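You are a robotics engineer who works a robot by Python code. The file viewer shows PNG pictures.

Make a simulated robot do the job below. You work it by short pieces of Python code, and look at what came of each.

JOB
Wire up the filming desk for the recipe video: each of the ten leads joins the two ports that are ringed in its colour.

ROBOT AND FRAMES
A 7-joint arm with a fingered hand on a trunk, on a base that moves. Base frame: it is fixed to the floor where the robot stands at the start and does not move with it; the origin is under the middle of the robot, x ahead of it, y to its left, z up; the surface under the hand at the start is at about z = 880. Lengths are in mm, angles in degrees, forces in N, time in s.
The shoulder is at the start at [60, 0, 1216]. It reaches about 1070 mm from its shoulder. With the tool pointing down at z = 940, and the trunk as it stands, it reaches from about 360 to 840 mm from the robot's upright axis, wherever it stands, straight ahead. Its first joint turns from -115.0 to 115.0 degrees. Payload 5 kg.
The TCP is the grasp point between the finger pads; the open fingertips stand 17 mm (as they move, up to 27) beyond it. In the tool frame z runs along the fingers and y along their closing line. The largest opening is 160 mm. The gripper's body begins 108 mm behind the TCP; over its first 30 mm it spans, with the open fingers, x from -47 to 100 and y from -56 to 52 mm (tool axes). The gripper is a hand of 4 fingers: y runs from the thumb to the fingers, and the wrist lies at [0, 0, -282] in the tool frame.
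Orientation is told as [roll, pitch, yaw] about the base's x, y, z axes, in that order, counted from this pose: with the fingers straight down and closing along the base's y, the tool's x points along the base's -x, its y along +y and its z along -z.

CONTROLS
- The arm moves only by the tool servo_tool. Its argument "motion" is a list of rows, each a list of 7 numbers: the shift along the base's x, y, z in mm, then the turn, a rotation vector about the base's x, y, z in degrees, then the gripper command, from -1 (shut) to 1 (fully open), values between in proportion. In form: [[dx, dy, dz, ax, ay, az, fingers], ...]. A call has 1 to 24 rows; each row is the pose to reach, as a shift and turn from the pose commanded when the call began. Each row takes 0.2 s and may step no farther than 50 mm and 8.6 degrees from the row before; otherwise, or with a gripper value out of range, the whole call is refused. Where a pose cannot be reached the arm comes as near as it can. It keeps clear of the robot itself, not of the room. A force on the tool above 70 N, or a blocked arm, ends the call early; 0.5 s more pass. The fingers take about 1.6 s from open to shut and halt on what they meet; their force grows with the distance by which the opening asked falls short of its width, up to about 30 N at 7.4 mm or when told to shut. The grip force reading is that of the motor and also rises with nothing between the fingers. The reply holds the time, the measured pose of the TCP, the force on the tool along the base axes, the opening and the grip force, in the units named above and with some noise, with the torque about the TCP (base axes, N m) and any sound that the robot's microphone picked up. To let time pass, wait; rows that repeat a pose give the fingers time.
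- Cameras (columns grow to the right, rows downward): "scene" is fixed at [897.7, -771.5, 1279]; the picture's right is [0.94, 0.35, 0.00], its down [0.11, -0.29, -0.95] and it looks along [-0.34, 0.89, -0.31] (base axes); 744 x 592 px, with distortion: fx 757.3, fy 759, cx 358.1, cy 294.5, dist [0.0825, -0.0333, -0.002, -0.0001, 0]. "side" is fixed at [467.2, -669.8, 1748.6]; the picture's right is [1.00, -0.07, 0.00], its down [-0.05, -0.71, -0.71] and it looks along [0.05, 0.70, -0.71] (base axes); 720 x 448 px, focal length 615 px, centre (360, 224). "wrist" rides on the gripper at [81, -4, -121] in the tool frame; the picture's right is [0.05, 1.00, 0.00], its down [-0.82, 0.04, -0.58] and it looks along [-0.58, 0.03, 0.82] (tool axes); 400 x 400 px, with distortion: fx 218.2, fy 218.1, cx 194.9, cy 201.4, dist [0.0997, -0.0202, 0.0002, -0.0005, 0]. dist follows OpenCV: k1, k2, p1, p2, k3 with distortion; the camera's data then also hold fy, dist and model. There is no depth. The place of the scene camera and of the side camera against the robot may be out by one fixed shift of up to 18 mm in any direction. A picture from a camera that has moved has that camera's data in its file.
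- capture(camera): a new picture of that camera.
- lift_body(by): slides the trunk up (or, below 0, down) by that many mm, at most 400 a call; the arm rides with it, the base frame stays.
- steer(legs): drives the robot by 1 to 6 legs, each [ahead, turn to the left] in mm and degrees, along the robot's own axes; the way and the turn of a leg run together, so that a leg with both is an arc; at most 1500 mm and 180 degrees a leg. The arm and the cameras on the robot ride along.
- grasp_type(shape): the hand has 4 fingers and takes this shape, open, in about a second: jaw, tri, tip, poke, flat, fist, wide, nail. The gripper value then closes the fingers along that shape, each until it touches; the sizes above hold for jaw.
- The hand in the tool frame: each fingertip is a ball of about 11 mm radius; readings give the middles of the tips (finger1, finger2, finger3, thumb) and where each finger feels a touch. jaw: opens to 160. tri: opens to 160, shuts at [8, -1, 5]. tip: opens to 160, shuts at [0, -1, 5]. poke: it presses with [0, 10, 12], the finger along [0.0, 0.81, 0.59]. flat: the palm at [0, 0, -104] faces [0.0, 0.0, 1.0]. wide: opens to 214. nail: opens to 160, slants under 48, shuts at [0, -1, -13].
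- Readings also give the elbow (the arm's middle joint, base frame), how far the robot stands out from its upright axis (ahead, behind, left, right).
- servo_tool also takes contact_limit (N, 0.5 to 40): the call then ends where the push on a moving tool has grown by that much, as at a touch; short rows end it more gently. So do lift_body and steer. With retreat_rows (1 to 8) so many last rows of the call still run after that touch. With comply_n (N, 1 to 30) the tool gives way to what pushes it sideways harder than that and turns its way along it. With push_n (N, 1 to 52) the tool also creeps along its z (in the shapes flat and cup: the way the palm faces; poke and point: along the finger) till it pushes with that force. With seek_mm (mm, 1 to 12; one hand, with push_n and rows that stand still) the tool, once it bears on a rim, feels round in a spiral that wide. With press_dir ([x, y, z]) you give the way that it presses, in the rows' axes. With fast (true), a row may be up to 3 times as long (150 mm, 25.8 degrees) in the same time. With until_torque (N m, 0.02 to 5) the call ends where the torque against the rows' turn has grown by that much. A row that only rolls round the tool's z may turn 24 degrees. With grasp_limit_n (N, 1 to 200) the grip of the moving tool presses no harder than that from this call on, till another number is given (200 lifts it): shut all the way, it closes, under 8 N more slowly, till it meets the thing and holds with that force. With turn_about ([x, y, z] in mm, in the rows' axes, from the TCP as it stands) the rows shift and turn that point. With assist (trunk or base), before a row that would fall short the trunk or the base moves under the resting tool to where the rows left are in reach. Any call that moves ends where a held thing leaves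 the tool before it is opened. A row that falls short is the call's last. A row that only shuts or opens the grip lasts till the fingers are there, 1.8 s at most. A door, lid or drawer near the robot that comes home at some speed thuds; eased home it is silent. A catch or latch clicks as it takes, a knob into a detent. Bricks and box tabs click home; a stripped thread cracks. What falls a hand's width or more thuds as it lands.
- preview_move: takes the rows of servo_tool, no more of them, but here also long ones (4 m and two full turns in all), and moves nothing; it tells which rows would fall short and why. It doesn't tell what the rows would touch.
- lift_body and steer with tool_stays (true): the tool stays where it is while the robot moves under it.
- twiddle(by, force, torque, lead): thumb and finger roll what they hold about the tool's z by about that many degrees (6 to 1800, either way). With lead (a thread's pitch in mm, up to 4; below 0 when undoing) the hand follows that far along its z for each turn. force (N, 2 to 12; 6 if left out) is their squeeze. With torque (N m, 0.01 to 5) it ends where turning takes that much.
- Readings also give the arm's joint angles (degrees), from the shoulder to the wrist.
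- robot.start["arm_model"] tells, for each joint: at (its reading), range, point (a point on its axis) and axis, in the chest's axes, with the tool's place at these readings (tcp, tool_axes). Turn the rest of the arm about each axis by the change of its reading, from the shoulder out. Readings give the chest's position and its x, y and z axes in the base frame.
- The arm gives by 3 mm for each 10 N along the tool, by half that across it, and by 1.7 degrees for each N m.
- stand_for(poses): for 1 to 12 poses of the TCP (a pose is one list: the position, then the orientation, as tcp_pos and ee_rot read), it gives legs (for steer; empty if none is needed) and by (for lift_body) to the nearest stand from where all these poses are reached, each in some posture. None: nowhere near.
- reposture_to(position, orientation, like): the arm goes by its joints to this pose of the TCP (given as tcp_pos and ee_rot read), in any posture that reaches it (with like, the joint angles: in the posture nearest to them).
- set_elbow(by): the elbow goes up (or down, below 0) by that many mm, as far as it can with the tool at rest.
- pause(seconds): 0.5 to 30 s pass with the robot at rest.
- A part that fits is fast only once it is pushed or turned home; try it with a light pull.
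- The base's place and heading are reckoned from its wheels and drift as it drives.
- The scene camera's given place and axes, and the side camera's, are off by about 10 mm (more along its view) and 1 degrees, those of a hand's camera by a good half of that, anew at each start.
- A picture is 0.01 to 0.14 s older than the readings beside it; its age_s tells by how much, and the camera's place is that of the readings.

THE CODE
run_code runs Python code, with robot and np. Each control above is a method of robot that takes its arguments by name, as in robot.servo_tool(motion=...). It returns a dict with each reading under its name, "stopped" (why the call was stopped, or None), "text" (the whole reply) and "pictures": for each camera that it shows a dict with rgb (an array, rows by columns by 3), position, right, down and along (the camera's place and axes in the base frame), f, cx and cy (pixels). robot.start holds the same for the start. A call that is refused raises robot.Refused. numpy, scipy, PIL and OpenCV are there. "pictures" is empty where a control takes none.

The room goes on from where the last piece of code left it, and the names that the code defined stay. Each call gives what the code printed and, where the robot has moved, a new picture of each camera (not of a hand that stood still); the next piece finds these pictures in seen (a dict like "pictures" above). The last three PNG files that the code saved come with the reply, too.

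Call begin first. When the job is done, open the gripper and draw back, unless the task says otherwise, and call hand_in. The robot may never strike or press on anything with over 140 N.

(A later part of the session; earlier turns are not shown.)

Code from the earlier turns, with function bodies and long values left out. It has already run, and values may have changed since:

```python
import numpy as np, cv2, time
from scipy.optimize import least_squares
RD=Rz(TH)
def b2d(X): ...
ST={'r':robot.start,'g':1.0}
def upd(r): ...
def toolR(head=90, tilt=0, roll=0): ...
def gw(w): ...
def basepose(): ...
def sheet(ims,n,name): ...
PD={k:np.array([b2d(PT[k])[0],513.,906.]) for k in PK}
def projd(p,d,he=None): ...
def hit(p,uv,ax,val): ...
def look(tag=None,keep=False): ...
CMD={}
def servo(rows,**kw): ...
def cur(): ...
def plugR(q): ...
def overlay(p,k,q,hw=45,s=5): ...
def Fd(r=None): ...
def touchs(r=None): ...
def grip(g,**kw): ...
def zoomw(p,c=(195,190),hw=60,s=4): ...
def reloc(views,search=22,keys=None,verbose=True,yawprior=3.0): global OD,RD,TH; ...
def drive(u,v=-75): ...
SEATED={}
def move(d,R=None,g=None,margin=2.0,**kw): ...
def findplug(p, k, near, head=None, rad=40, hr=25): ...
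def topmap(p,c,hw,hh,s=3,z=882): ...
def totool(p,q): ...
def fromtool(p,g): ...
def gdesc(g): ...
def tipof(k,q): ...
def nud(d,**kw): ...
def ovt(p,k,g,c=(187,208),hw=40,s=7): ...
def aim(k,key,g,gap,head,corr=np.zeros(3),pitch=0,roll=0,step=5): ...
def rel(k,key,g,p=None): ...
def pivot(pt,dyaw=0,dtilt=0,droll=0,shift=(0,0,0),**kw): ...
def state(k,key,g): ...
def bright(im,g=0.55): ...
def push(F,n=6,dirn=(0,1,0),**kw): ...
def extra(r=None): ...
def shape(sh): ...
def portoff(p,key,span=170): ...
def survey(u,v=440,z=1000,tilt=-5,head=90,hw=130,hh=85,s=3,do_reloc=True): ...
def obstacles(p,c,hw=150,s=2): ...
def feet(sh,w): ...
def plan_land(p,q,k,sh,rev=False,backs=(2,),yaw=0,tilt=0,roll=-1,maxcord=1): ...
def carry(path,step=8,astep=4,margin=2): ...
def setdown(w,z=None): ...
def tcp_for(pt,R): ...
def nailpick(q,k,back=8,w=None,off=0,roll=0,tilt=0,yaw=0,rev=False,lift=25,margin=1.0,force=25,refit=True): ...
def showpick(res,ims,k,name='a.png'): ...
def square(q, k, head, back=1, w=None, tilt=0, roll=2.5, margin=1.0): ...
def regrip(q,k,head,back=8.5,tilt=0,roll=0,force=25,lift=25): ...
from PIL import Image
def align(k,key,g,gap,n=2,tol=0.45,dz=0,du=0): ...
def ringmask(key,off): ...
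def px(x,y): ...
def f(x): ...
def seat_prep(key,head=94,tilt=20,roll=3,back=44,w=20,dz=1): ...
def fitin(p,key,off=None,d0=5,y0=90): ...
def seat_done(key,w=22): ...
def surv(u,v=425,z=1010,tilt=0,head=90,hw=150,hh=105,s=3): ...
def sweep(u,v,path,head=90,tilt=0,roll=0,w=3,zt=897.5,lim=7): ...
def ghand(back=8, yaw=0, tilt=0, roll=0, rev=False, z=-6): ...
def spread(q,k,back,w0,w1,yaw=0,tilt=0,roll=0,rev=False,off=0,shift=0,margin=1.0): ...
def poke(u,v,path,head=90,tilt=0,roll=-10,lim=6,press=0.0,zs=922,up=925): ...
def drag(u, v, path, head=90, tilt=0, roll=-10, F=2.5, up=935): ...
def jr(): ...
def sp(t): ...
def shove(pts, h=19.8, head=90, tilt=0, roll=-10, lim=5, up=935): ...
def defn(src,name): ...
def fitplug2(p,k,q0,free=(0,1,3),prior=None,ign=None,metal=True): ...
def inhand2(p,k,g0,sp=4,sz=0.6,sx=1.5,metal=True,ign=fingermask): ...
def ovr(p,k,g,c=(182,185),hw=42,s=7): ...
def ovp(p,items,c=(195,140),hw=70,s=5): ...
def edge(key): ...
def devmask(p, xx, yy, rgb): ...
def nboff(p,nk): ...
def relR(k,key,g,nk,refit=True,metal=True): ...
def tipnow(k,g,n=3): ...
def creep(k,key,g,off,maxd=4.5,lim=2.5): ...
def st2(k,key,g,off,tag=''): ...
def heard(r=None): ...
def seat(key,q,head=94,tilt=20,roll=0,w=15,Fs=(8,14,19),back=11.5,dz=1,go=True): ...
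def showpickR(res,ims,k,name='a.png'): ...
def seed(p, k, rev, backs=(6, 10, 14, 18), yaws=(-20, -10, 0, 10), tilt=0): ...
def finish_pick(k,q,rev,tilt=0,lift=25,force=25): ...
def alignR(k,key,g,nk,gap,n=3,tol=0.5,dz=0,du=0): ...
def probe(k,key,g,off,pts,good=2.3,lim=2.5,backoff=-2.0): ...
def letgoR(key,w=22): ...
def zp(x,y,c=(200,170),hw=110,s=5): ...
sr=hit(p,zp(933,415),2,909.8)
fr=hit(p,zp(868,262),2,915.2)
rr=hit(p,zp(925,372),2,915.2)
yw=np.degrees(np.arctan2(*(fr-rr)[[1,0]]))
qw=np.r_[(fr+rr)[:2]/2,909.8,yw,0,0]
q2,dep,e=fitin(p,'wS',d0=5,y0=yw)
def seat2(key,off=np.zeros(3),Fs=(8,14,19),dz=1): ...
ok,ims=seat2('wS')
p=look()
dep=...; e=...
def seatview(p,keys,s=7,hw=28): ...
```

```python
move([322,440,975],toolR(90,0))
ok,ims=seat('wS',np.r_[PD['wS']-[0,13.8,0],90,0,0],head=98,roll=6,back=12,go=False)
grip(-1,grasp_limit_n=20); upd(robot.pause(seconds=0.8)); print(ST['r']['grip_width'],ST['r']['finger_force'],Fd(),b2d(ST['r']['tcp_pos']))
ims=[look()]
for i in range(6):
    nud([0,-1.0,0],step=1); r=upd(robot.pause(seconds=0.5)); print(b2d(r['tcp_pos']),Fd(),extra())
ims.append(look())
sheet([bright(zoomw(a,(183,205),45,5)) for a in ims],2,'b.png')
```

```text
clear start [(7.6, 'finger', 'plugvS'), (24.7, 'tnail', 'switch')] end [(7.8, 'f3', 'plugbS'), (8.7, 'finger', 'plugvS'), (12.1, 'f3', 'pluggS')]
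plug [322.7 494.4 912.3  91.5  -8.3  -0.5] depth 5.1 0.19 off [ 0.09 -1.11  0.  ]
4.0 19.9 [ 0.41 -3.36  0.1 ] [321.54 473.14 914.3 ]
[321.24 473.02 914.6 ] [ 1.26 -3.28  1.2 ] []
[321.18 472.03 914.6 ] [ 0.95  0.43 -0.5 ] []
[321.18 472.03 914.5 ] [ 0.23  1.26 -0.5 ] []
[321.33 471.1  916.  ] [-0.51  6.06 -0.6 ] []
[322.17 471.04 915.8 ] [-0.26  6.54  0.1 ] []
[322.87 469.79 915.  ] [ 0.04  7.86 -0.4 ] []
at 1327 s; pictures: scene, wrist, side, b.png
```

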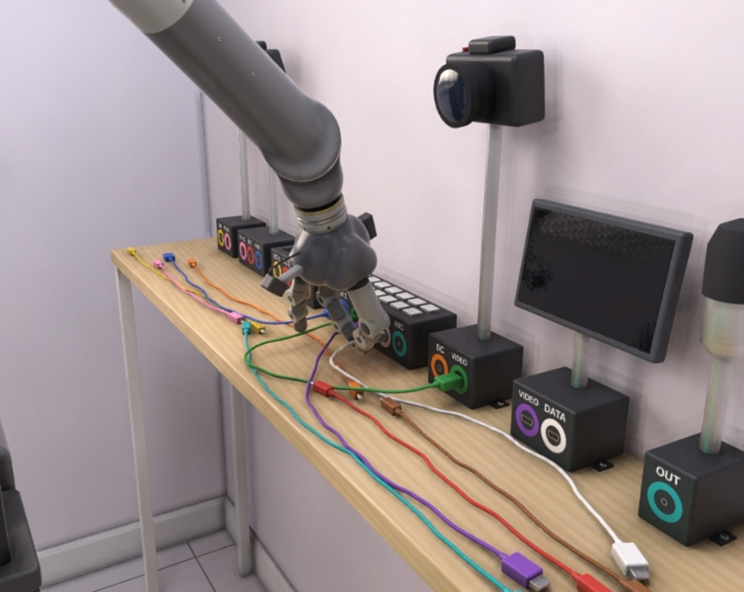

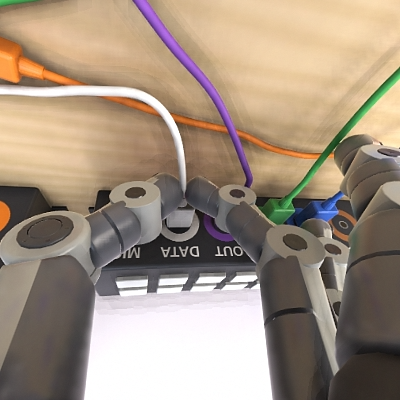

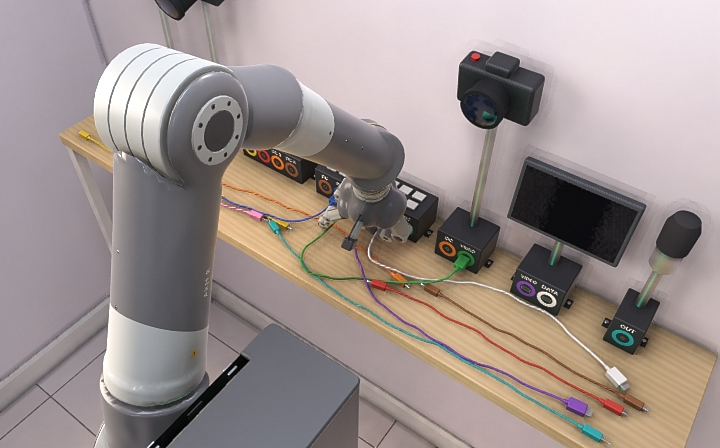

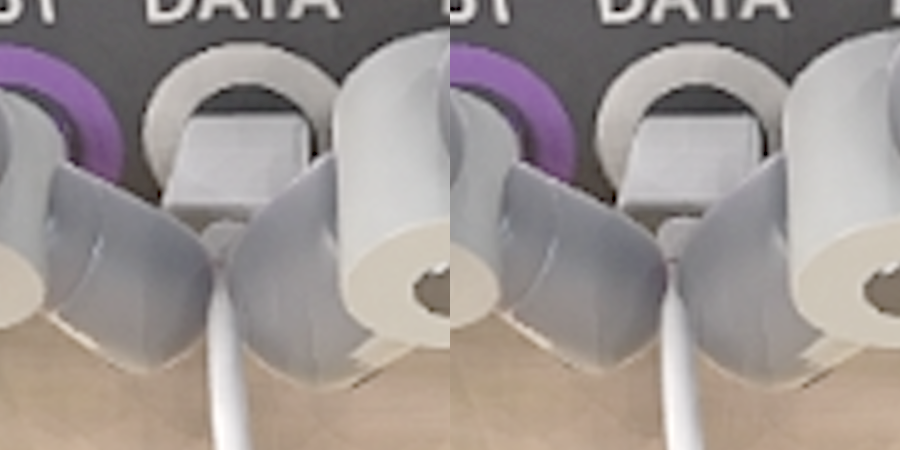

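```python
ims=[]
for i in range(7):
    r=nud([0,-1.2,0],step=1.2); e1=extra(r); r=upd(robot.pause(seconds=0.5)); v=b2d(r['tcp_pos'])[1]; print(b2d(r['tcp_pos']),Fd(),e1,extra(),r['grip_width'])
    if v<465.5: break
ims.append(look())
sheet([bright(zoomw(a,(183,205),45,5)) for a in ims],1,'b.png')
```

```text
[322.1  468.99 915.  ] [ 0.3   7.42 -0.4 ] [] [] 4.1
[322.31 468.9  915.  ] [-0.38  7.89  0.6 ] [] [] 4.1
[321.53 463.71 915.6 ] [-0.47  0.39 -0.3 ] ['heard: pop'] [] 3.2
at 1331 s; pictures: scene, wrist, side, b.png
```

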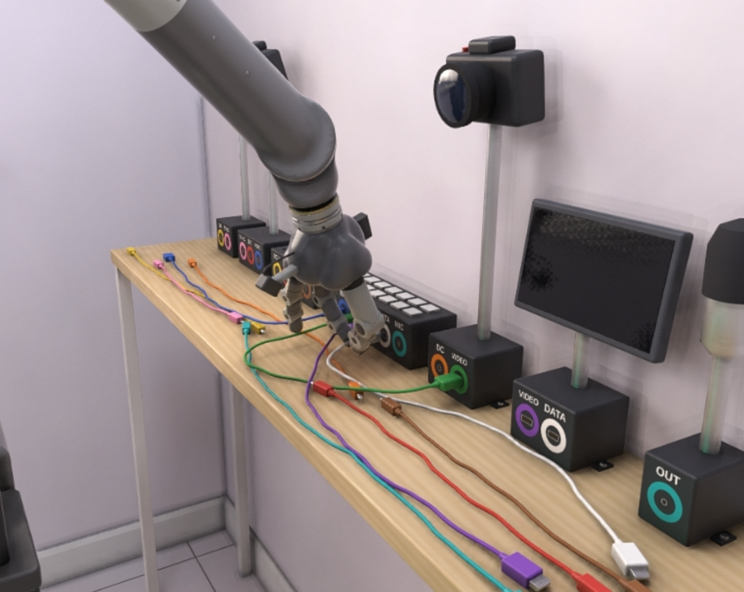

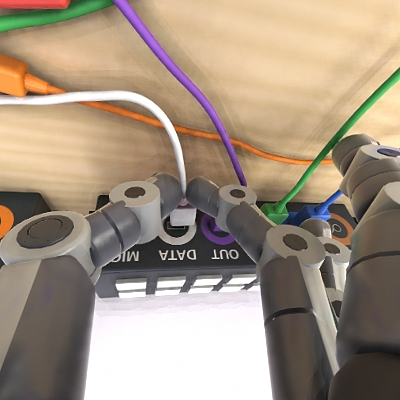

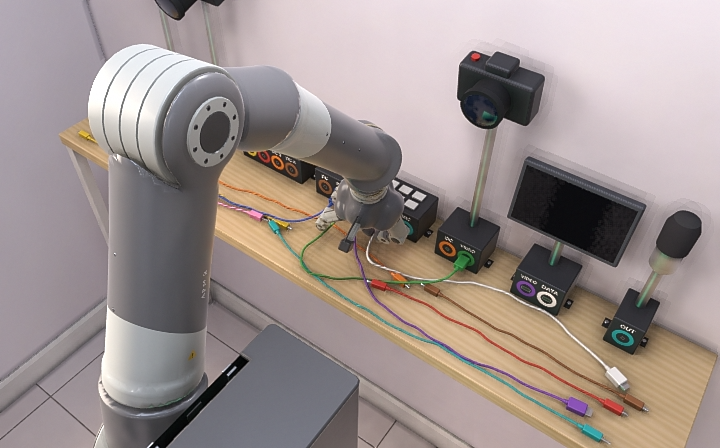

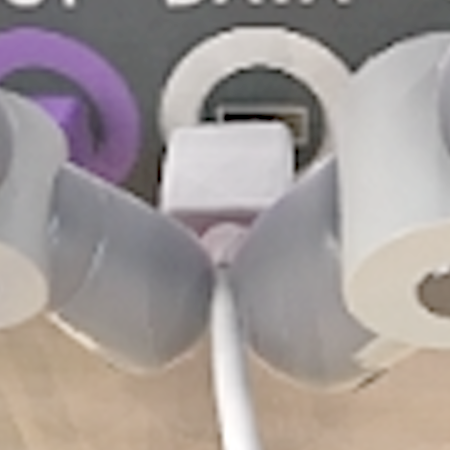

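```python
p=look(); off=portoff(p,'wS'); print(off, ST['r']['fingertips'],touchs())
Image.fromarray(bright(zoomw(p,(183,212),28,14),0.8)).save('b.png')
```

```text
[ 0.36 -0.7   0.  ] [[30.5, 93.0, 4.9], [0.5, 9.0, 6.1], [-30.2, 93.6, 5.2], [-0.1, -14.9, 3.7]] [None, [-1.9, -0.2, 5.5], None, [-3.6, -6.0, 6.0]]
at 1331 s; pictures: b.png
```

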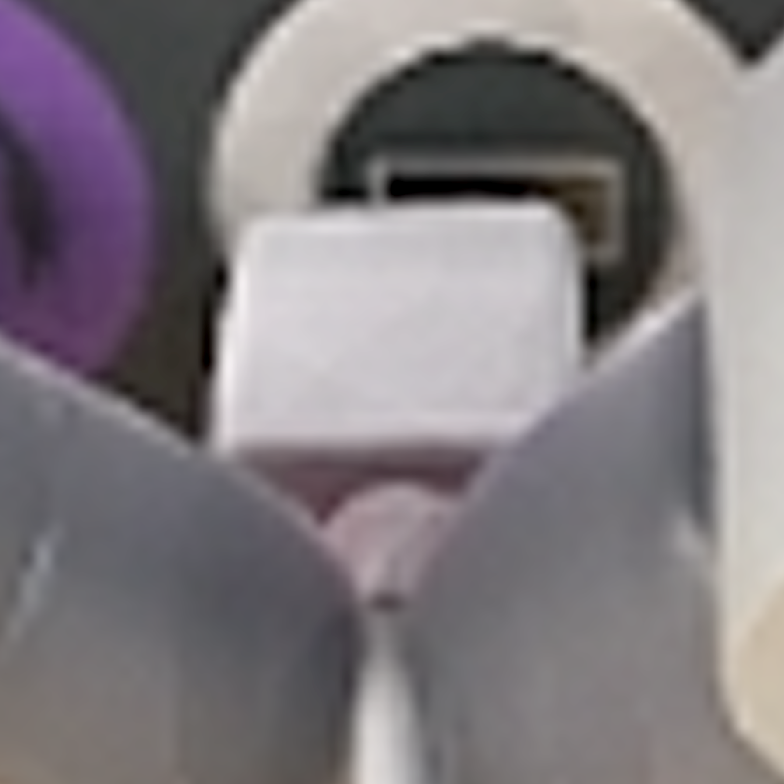

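```python
def manfit(p,k,obs,g0,pin,sp=(1.5,1,1)):
    q0=fromtool(p,g0)
    def f(q):
        R=plugR(q); r=[projd(p,(q[:3]+R@np.array(a))[None])[0]-b for a,b in obs]
        g=totool(p,q); r.append((g[0]+g[1]@np.array(pin[0])-pin[1])/np.array(sp)*0.5); r.append([q[5]/8])
        return np.concatenate(r)
    s=least_squares(f,q0); print(s.fun.round(1)); return s.x
P=lambda x,y: np.array([211-x/14,240-y/14])
obs=[([13.4,8.8,5.4],P(242,216)),([13.4,-8.8,5.4],P(570,202)),([-13.5,9,5.4],P(214,446)),([-13.5,0,5.4],P(395,443))]
g0=ghand(24,0,20,6,False,z=4.8)
q=manfit(p,'w',obs,g0,([-23.5,0,0],[0,-3,5.5])); G=totool(p,q); print(q,gdesc(G),tipof('w',q)-PD['wS']-off)
Image.fromarray(bright(overlay(p,'w',q,35,10),0.8)).save('b.png')
```

```text
[-0.5  0.1  0.5 -0.   0.1 -0.2 -0.1 -0.  -0.4  0.1 -0.3  0.1]
[320.24 489.7  910.23  97.47  -3.11   0.99] centre(tool) [-22.75  -3.18  14.09] yaw -1.0 pitchup -23.2 roll -5.4 [-5.2  -0.02 -0.81]
at 1331 s; pictures: b.png
```

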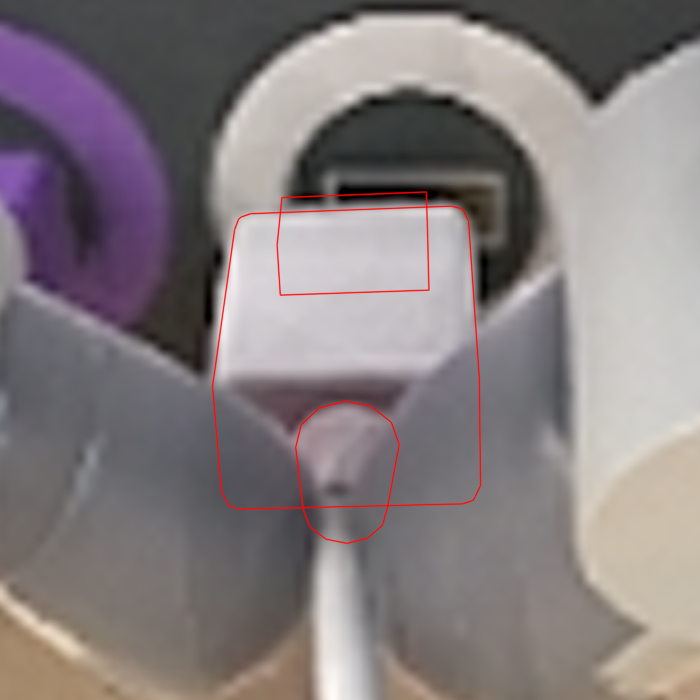

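```python
OFF=off.copy()
nud([0,-3,0],step=1.5); pivot(cur(),dyaw=-5.5,step=1,astep=1.5)
t=tipnow('w',G,2)-PD['wS']-OFF; print(t); nud([-t[0],0,0.4-t[2]],step=1); t=tipnow('w',G,2)-PD['wS']-OFF; print(t,Fd())
p=look(); Image.fromarray(bright(overlay(p,'w',fromtool(p,G),35,10),0.8)).save('b.png')
```

```text
[-1.7  -2.97 -1.73]
[ 1.31 -2.97  0.73] [-0.5  -0.04  0.5 ]
at 1333 s; pictures: scene, wrist, side, b.png
```

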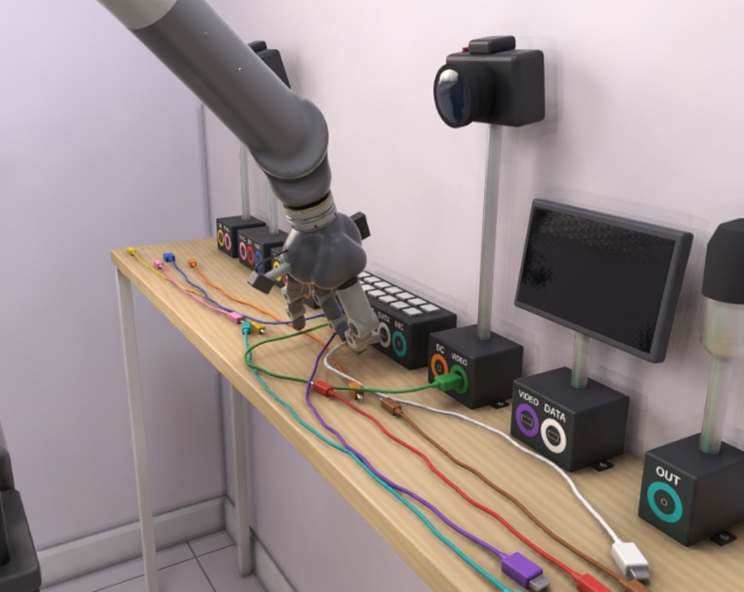

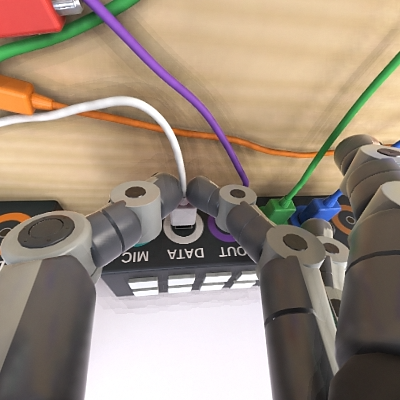

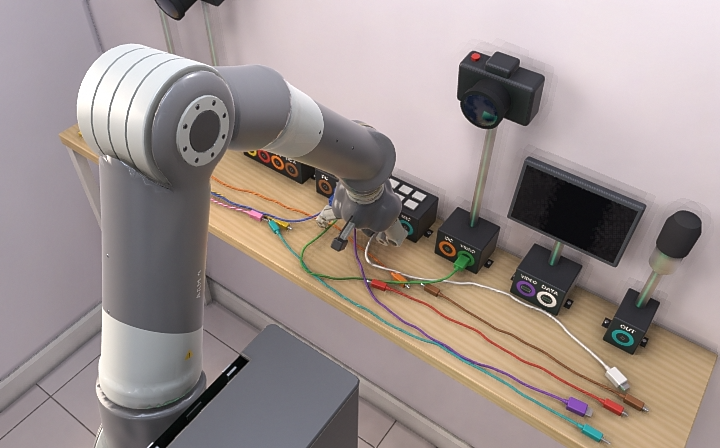

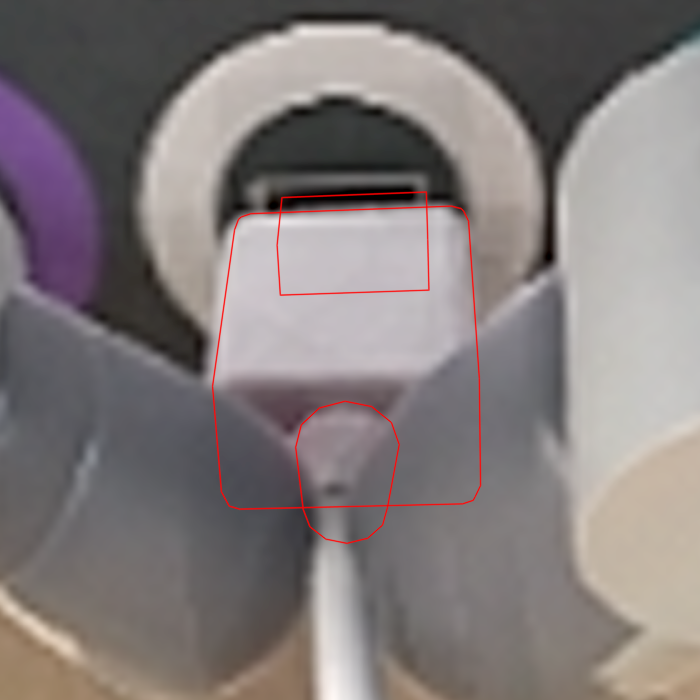

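```python
nud([-0.6,0,0],step=1)
t=creep('w','wS',G,OFF,lim=2.0); pa=look()
ims=[pa]
if t[1]>1.6:
    push(6,n=5); t=st2('w','wS',G,OFF,'6N'); ims.append(look())
sheet([bright(overlay(a,'w',fromtool(a,G),35,8),0.8) for a in ims],len(ims),'b.png')
```

```text
creep -> [-0.19  1.01  0.85] stopped F [ 0.72 -1.89  0.4 ] M [-0.03 -0.01  0.01] [1, 3] 11.2
at 1336 s; pictures: scene, wrist, side, b.png
```

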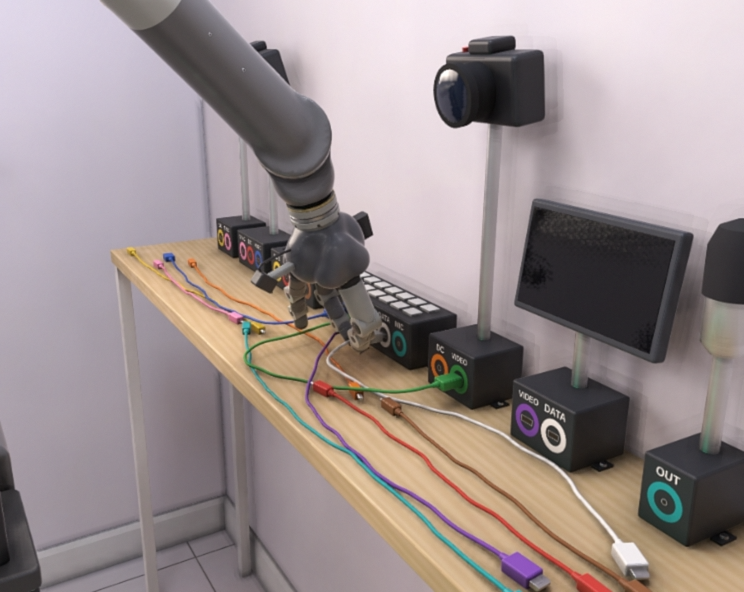

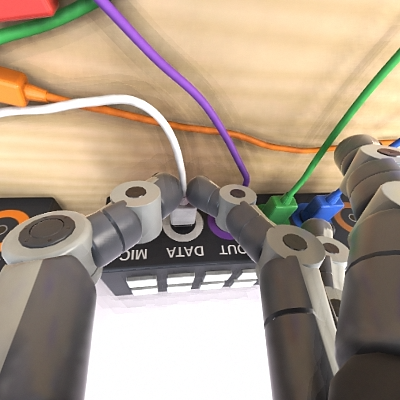

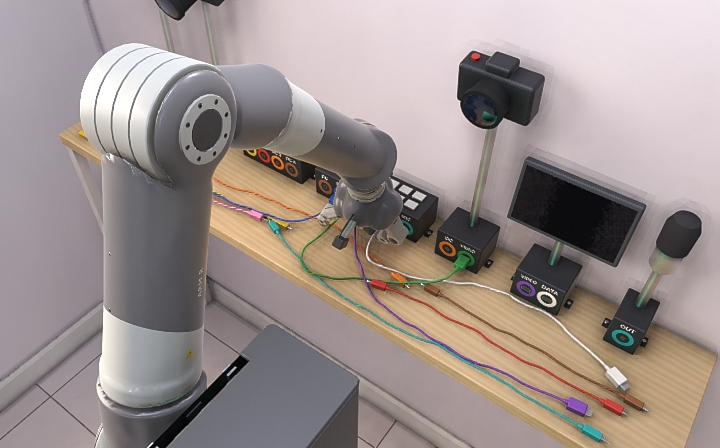

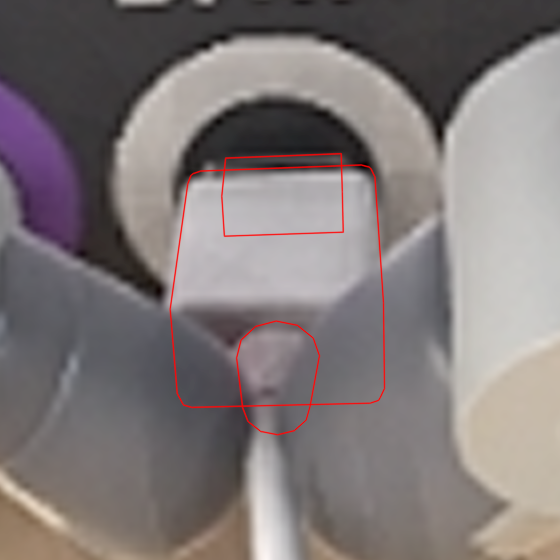

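```python
t=probe('w','wS',G,OFF,[(-0.3,-0.6),(-0.3,-1.6),(0.5,-0.3)],good=2.2,lim=2.0,backoff=-1.5); pa=look(); ims=[pa]
if t is not None:
    push(6,n=5); t=st2('w','wS',G,OFF,'6N'); ims.append(look())
sheet([bright(overlay(a,'w',fromtool(a,G),35,8),0.8) for a in ims],len(ims),'b.png')
```

```text
creep -> [-2.39  0.57 -2.71] stopped F [ 0.63 -1.18  0.3 ] M [-0.01  0.02  0.03] [1, 3] 12.7
  creep -> [-0.37 -0.83 -1.46] stopped F [-0.9  -0.79  0.  ] M [-0.02  0.01  0.01] [1, 3] 11.0
  creep -> [ 0.43  1.79 -0.19] stopped F [ 0.35 -0.09 -0.9 ] M [-0.05  0.02  0.02] [1, 3] 12.1
at 1346 s; pictures: scene, wrist, side, b.png
```

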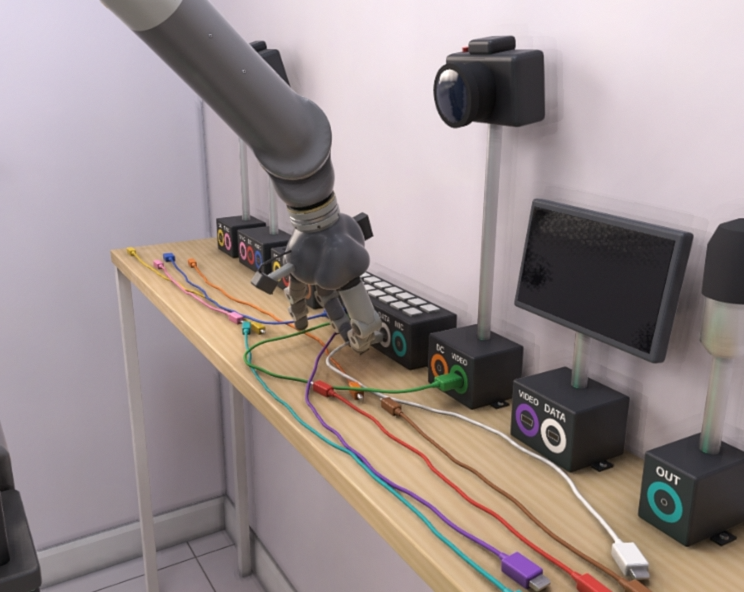

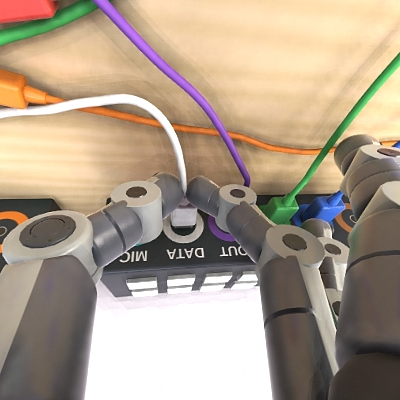

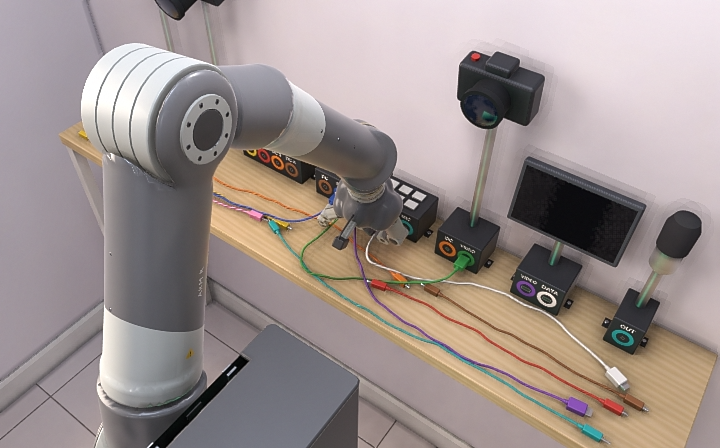

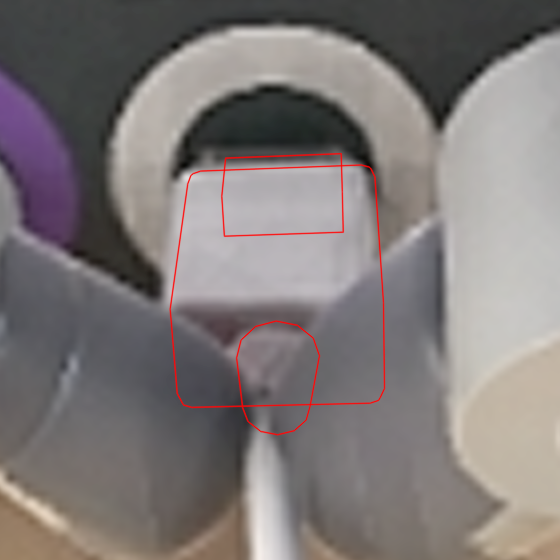

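```python
ims=[]; ok=False
for F in (5,10,15,19):
    r=push(F,n=6); ok=heard(r); st2('w','wS',G,OFF,'%dN'%F); ims.append(look())
    if ok: break
sheet([bright(zoomw(a,(183,208),35,4)) for a in ims],len(ims),'b.png')
if ok:
    p,q=seat_done('wS',w=15); Image.fromarray(seatview(p,['wS'],s=6,hw=35)[0]).save('a.png')
```

```text
5N tip [ 0.13  2.24 -0.31] F [-0.42 -4.08  0.8 ] M [ 0.02 -0.02 -0.01] [1, 3] w 1.0 19.7 []
  10N tip [-0.09  4.52 -2.18] F [ 1.11 -8.58 -0.8 ] M [-0.07 -0.02  0.01] [1, 3] w 0.9 20.3 []
  15N tip [-0.17  9.61 -1.09] F [  0.81 -10.97  -0.7 ] M [-0.06 -0.02 -0.06] [1, 3] w 0.9 20.2 ['heard: snap']
seated fit [323.26 494.38 912.41  91.27  -8.65  -1.63] depth 5.4 of 9 0.19
at 1354 s; pictures: scene, wrist, side, b.png, a.png
```

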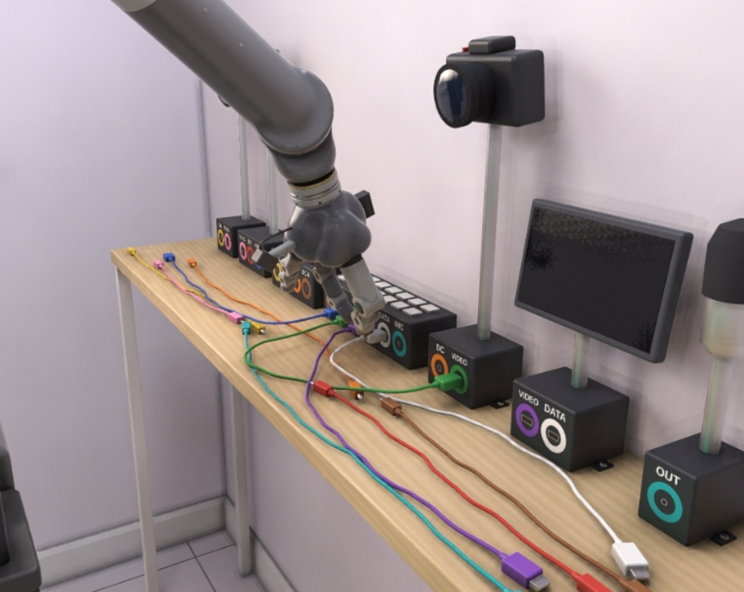

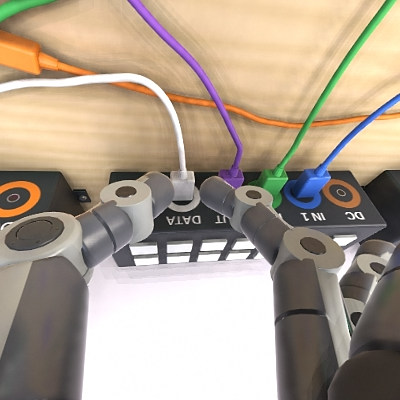

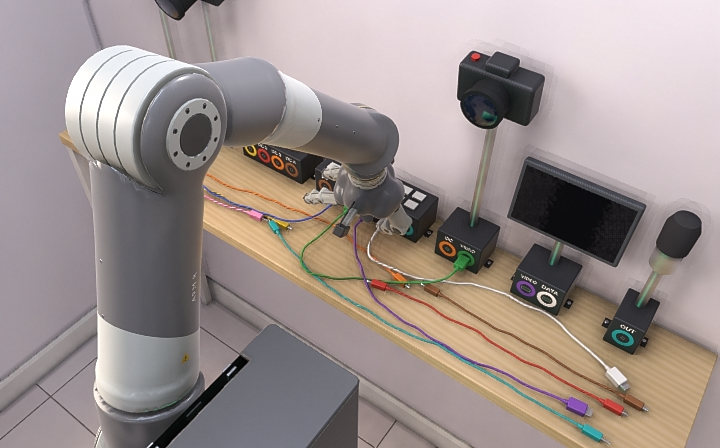

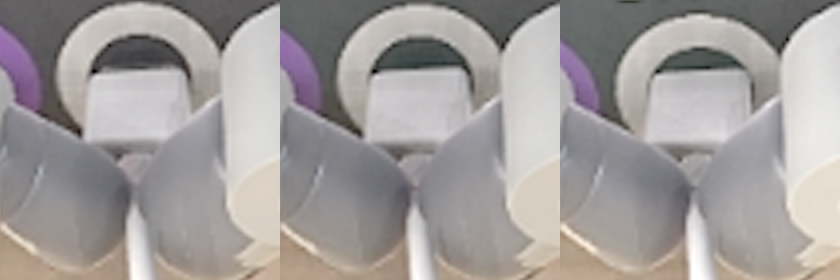

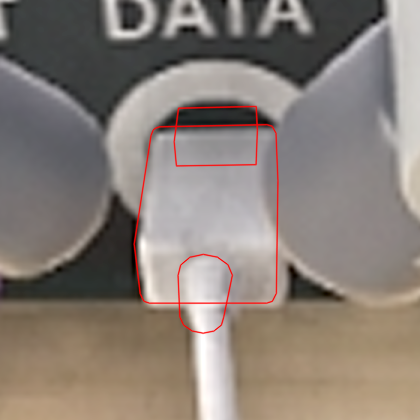

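```python
move([330,425,1000],toolR(90,0)); shape('nail')
pA,tA=surv(430,v=415,z=1010,hw=150,hh=105,s=3.2); Image.fromarray(tA).save('a.png')
pB,tB=surv(80,v=415,z=1000,hw=170,hh=100,s=3); Image.fromarray(tB).save('b.png')
```

```text
reloc [ 0.42 -1.37  0.21] ['wS', 'tS', 'oC'] rms 0.22 base [452.97 -75.09 180.08]
reloc [-0.1   2.16 -0.27] ['rC', 'yP', 'rP', 'oP', 'nP', 'nS', 'bS'] rms 0.31 base [455.82 -75.35 180.34]
at 1359 s; pictures: scene, wrist, side, a.png, b.png
```

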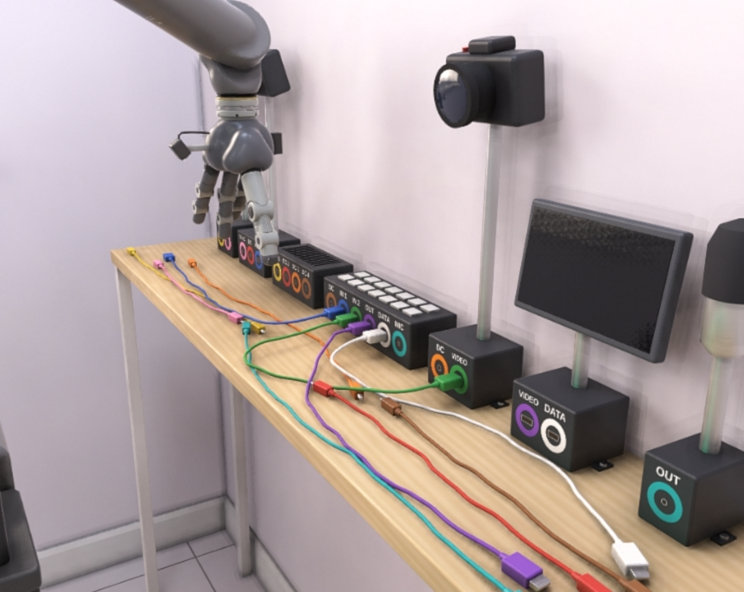

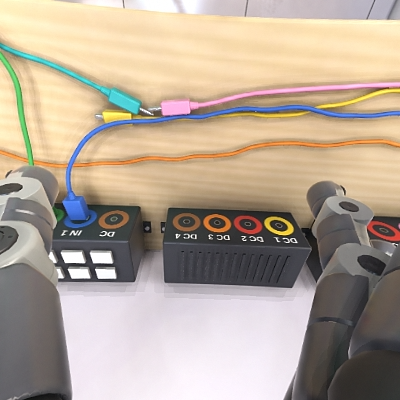

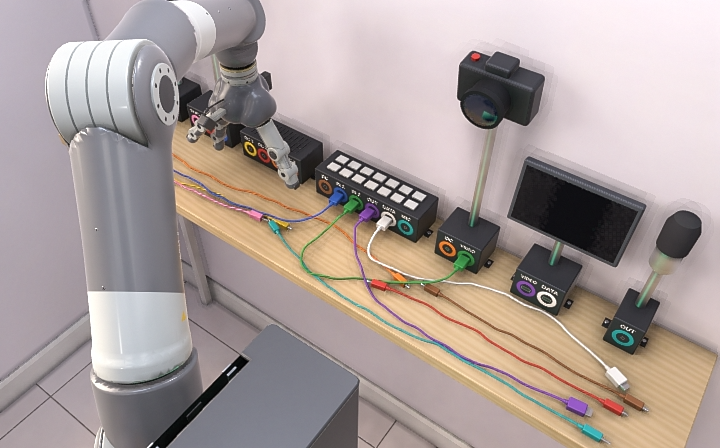

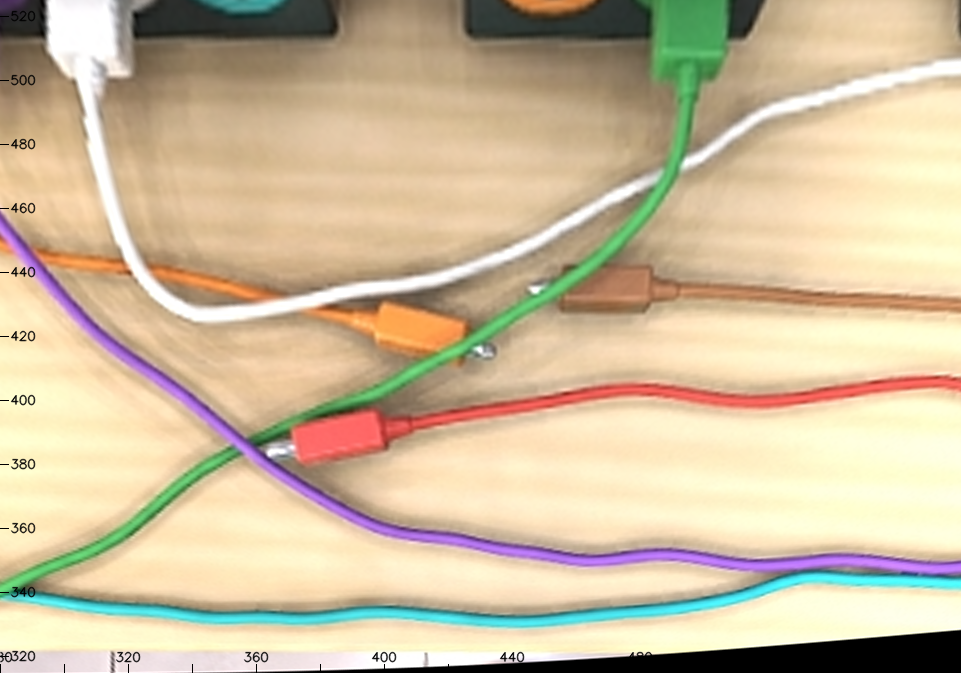

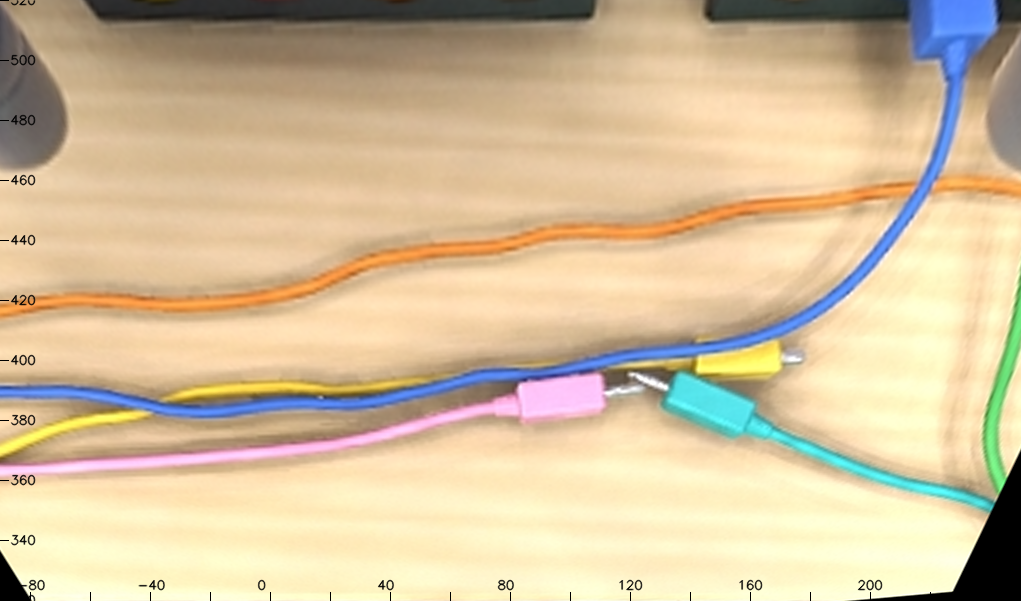

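```python
move([110,395,1010],toolR(90,0)); r=drive(110); print(basepose(),cur())
p=look(); reloc(p)
pA,tA=surv(-300,v=400,z=1000,hw=150,hh=105,s=3.2); Image.fromarray(tA).save('a.png'); print(jr())
```

```text
(np.float64(104.29124507289428), np.float64(-72.27286636439368), np.float64(180.3431561235355)) [-245.58  391.57 1009.4 ]
reloc [-5.1  -2.82  0.02] ['yL', 'pL', 'pC', 'rC', 'bC'] rms 0.12 base [109.22 -69.54 180.33]
reloc [-0.16  2.33  0.06] ['yL', 'pL', 'pC', 'rC'] rms 0.08 base [108.81 -72.32 180.26]
([340.0, -100.0], [44.9, 26.8, -12.4, 85.8, -17.3, 80.5, -80.5])
at 1364 s; pictures: scene, wrist, side, a.png
```

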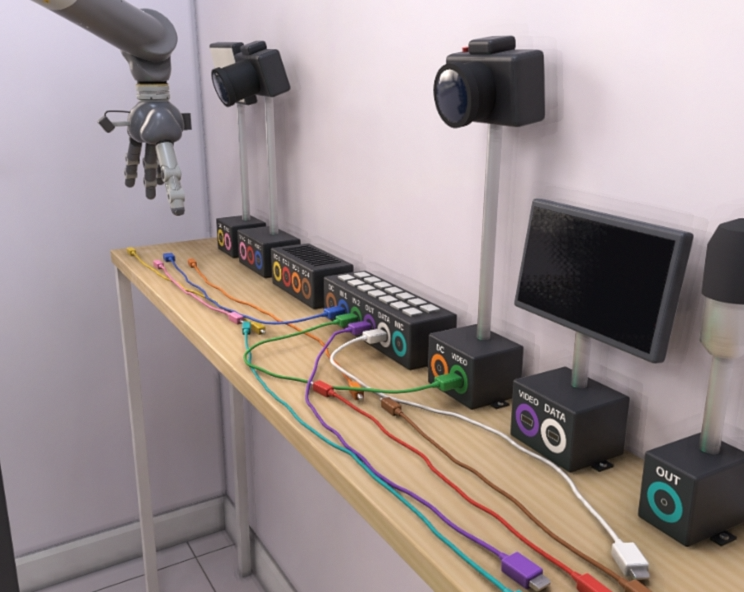

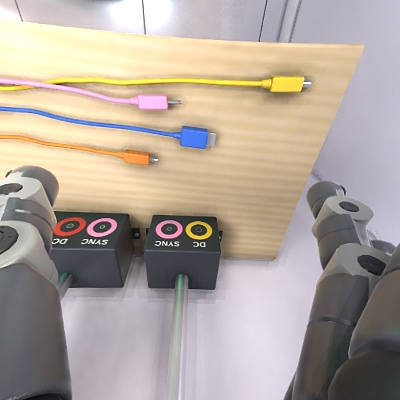

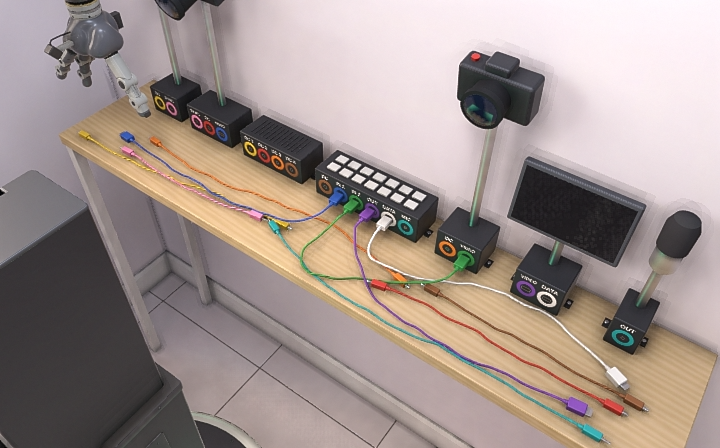

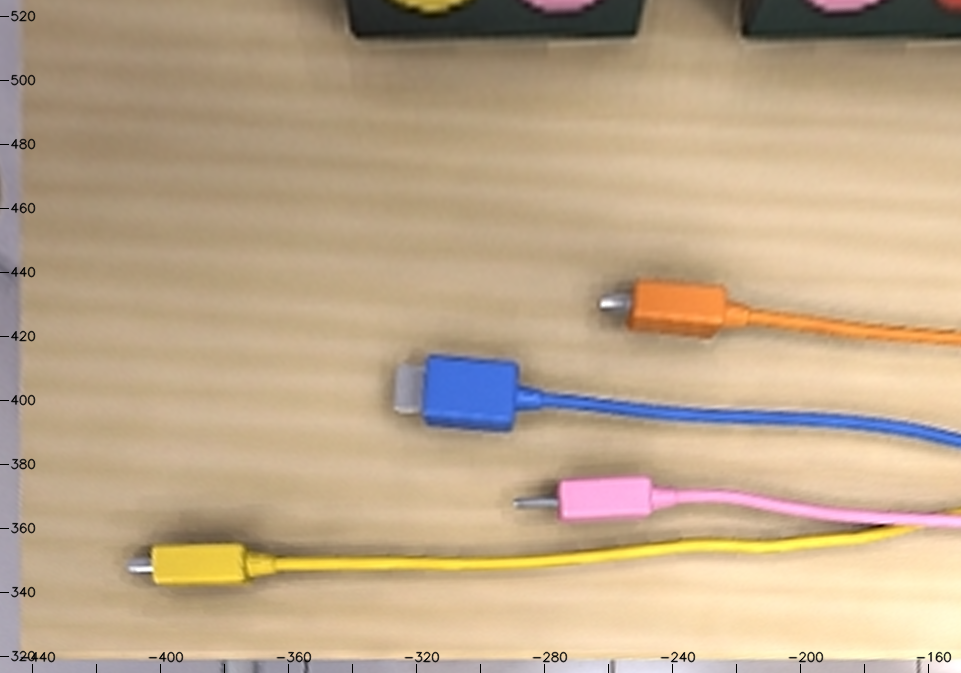

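```python
p=look(); Image.fromarray(topmap(p,[-300,420],150,105,3)).save('a.png'); Image.fromarray(p['rgb']).save('b.png')
```

```text
at 1364 s; pictures: a.png, b.png
```

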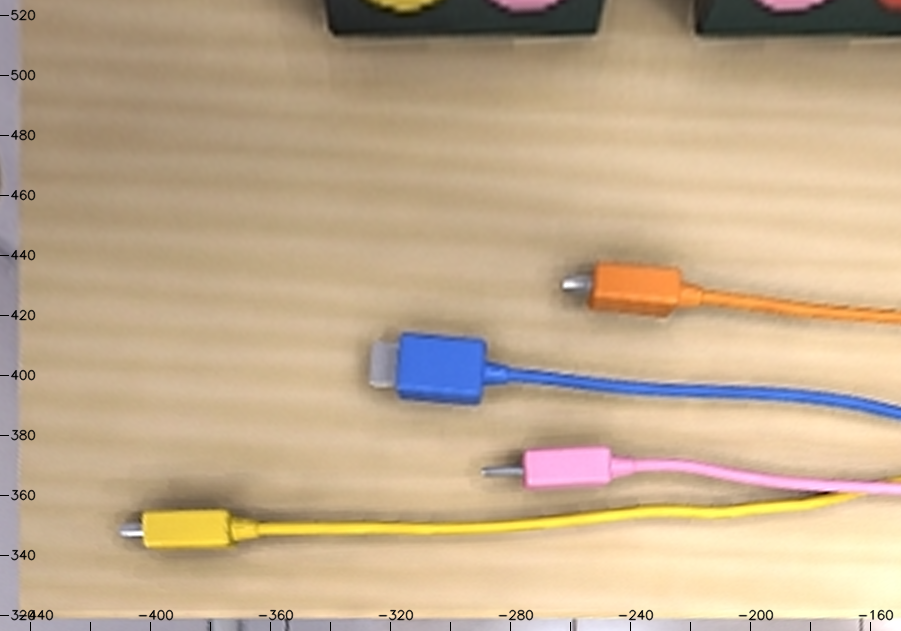

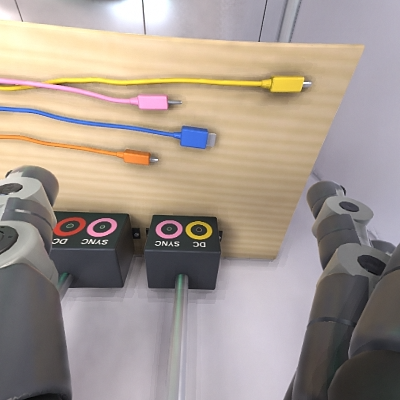

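```python
a=robot.capture(camera='side')['pictures']['side']['rgb']; b=robot.capture(camera='scene')['pictures']['scene']['rgb']
Image.fromarray(cv2.resize(a,None,fx=1.8,fy=1.8,interpolation=cv2.INTER_CUBIC)).save('a.png'); Image.fromarray(cv2.resize(b,None,fx=1.5,fy=1.5,interpolation=cv2.INTER_CUBIC)).save('b.png')
q,e,sc=findplug(p,'o',(-238,428),177); print(q,e,sc,jr(),basepose())
```

```text
[-239.5   426.93  885.7   173.84    0.      0.  ] 0.12271954732471092 0.8413159 ([340.0, -100.0], [44.9, 26.8, -12.4, 85.8, -17.3, 80.5, -80.5]) (np.float64(108.80569946562687), np.float64(-72.32230934597362), np.float64(180.26372242141144))
at 1364 s; pictures: a.png, b.png
```

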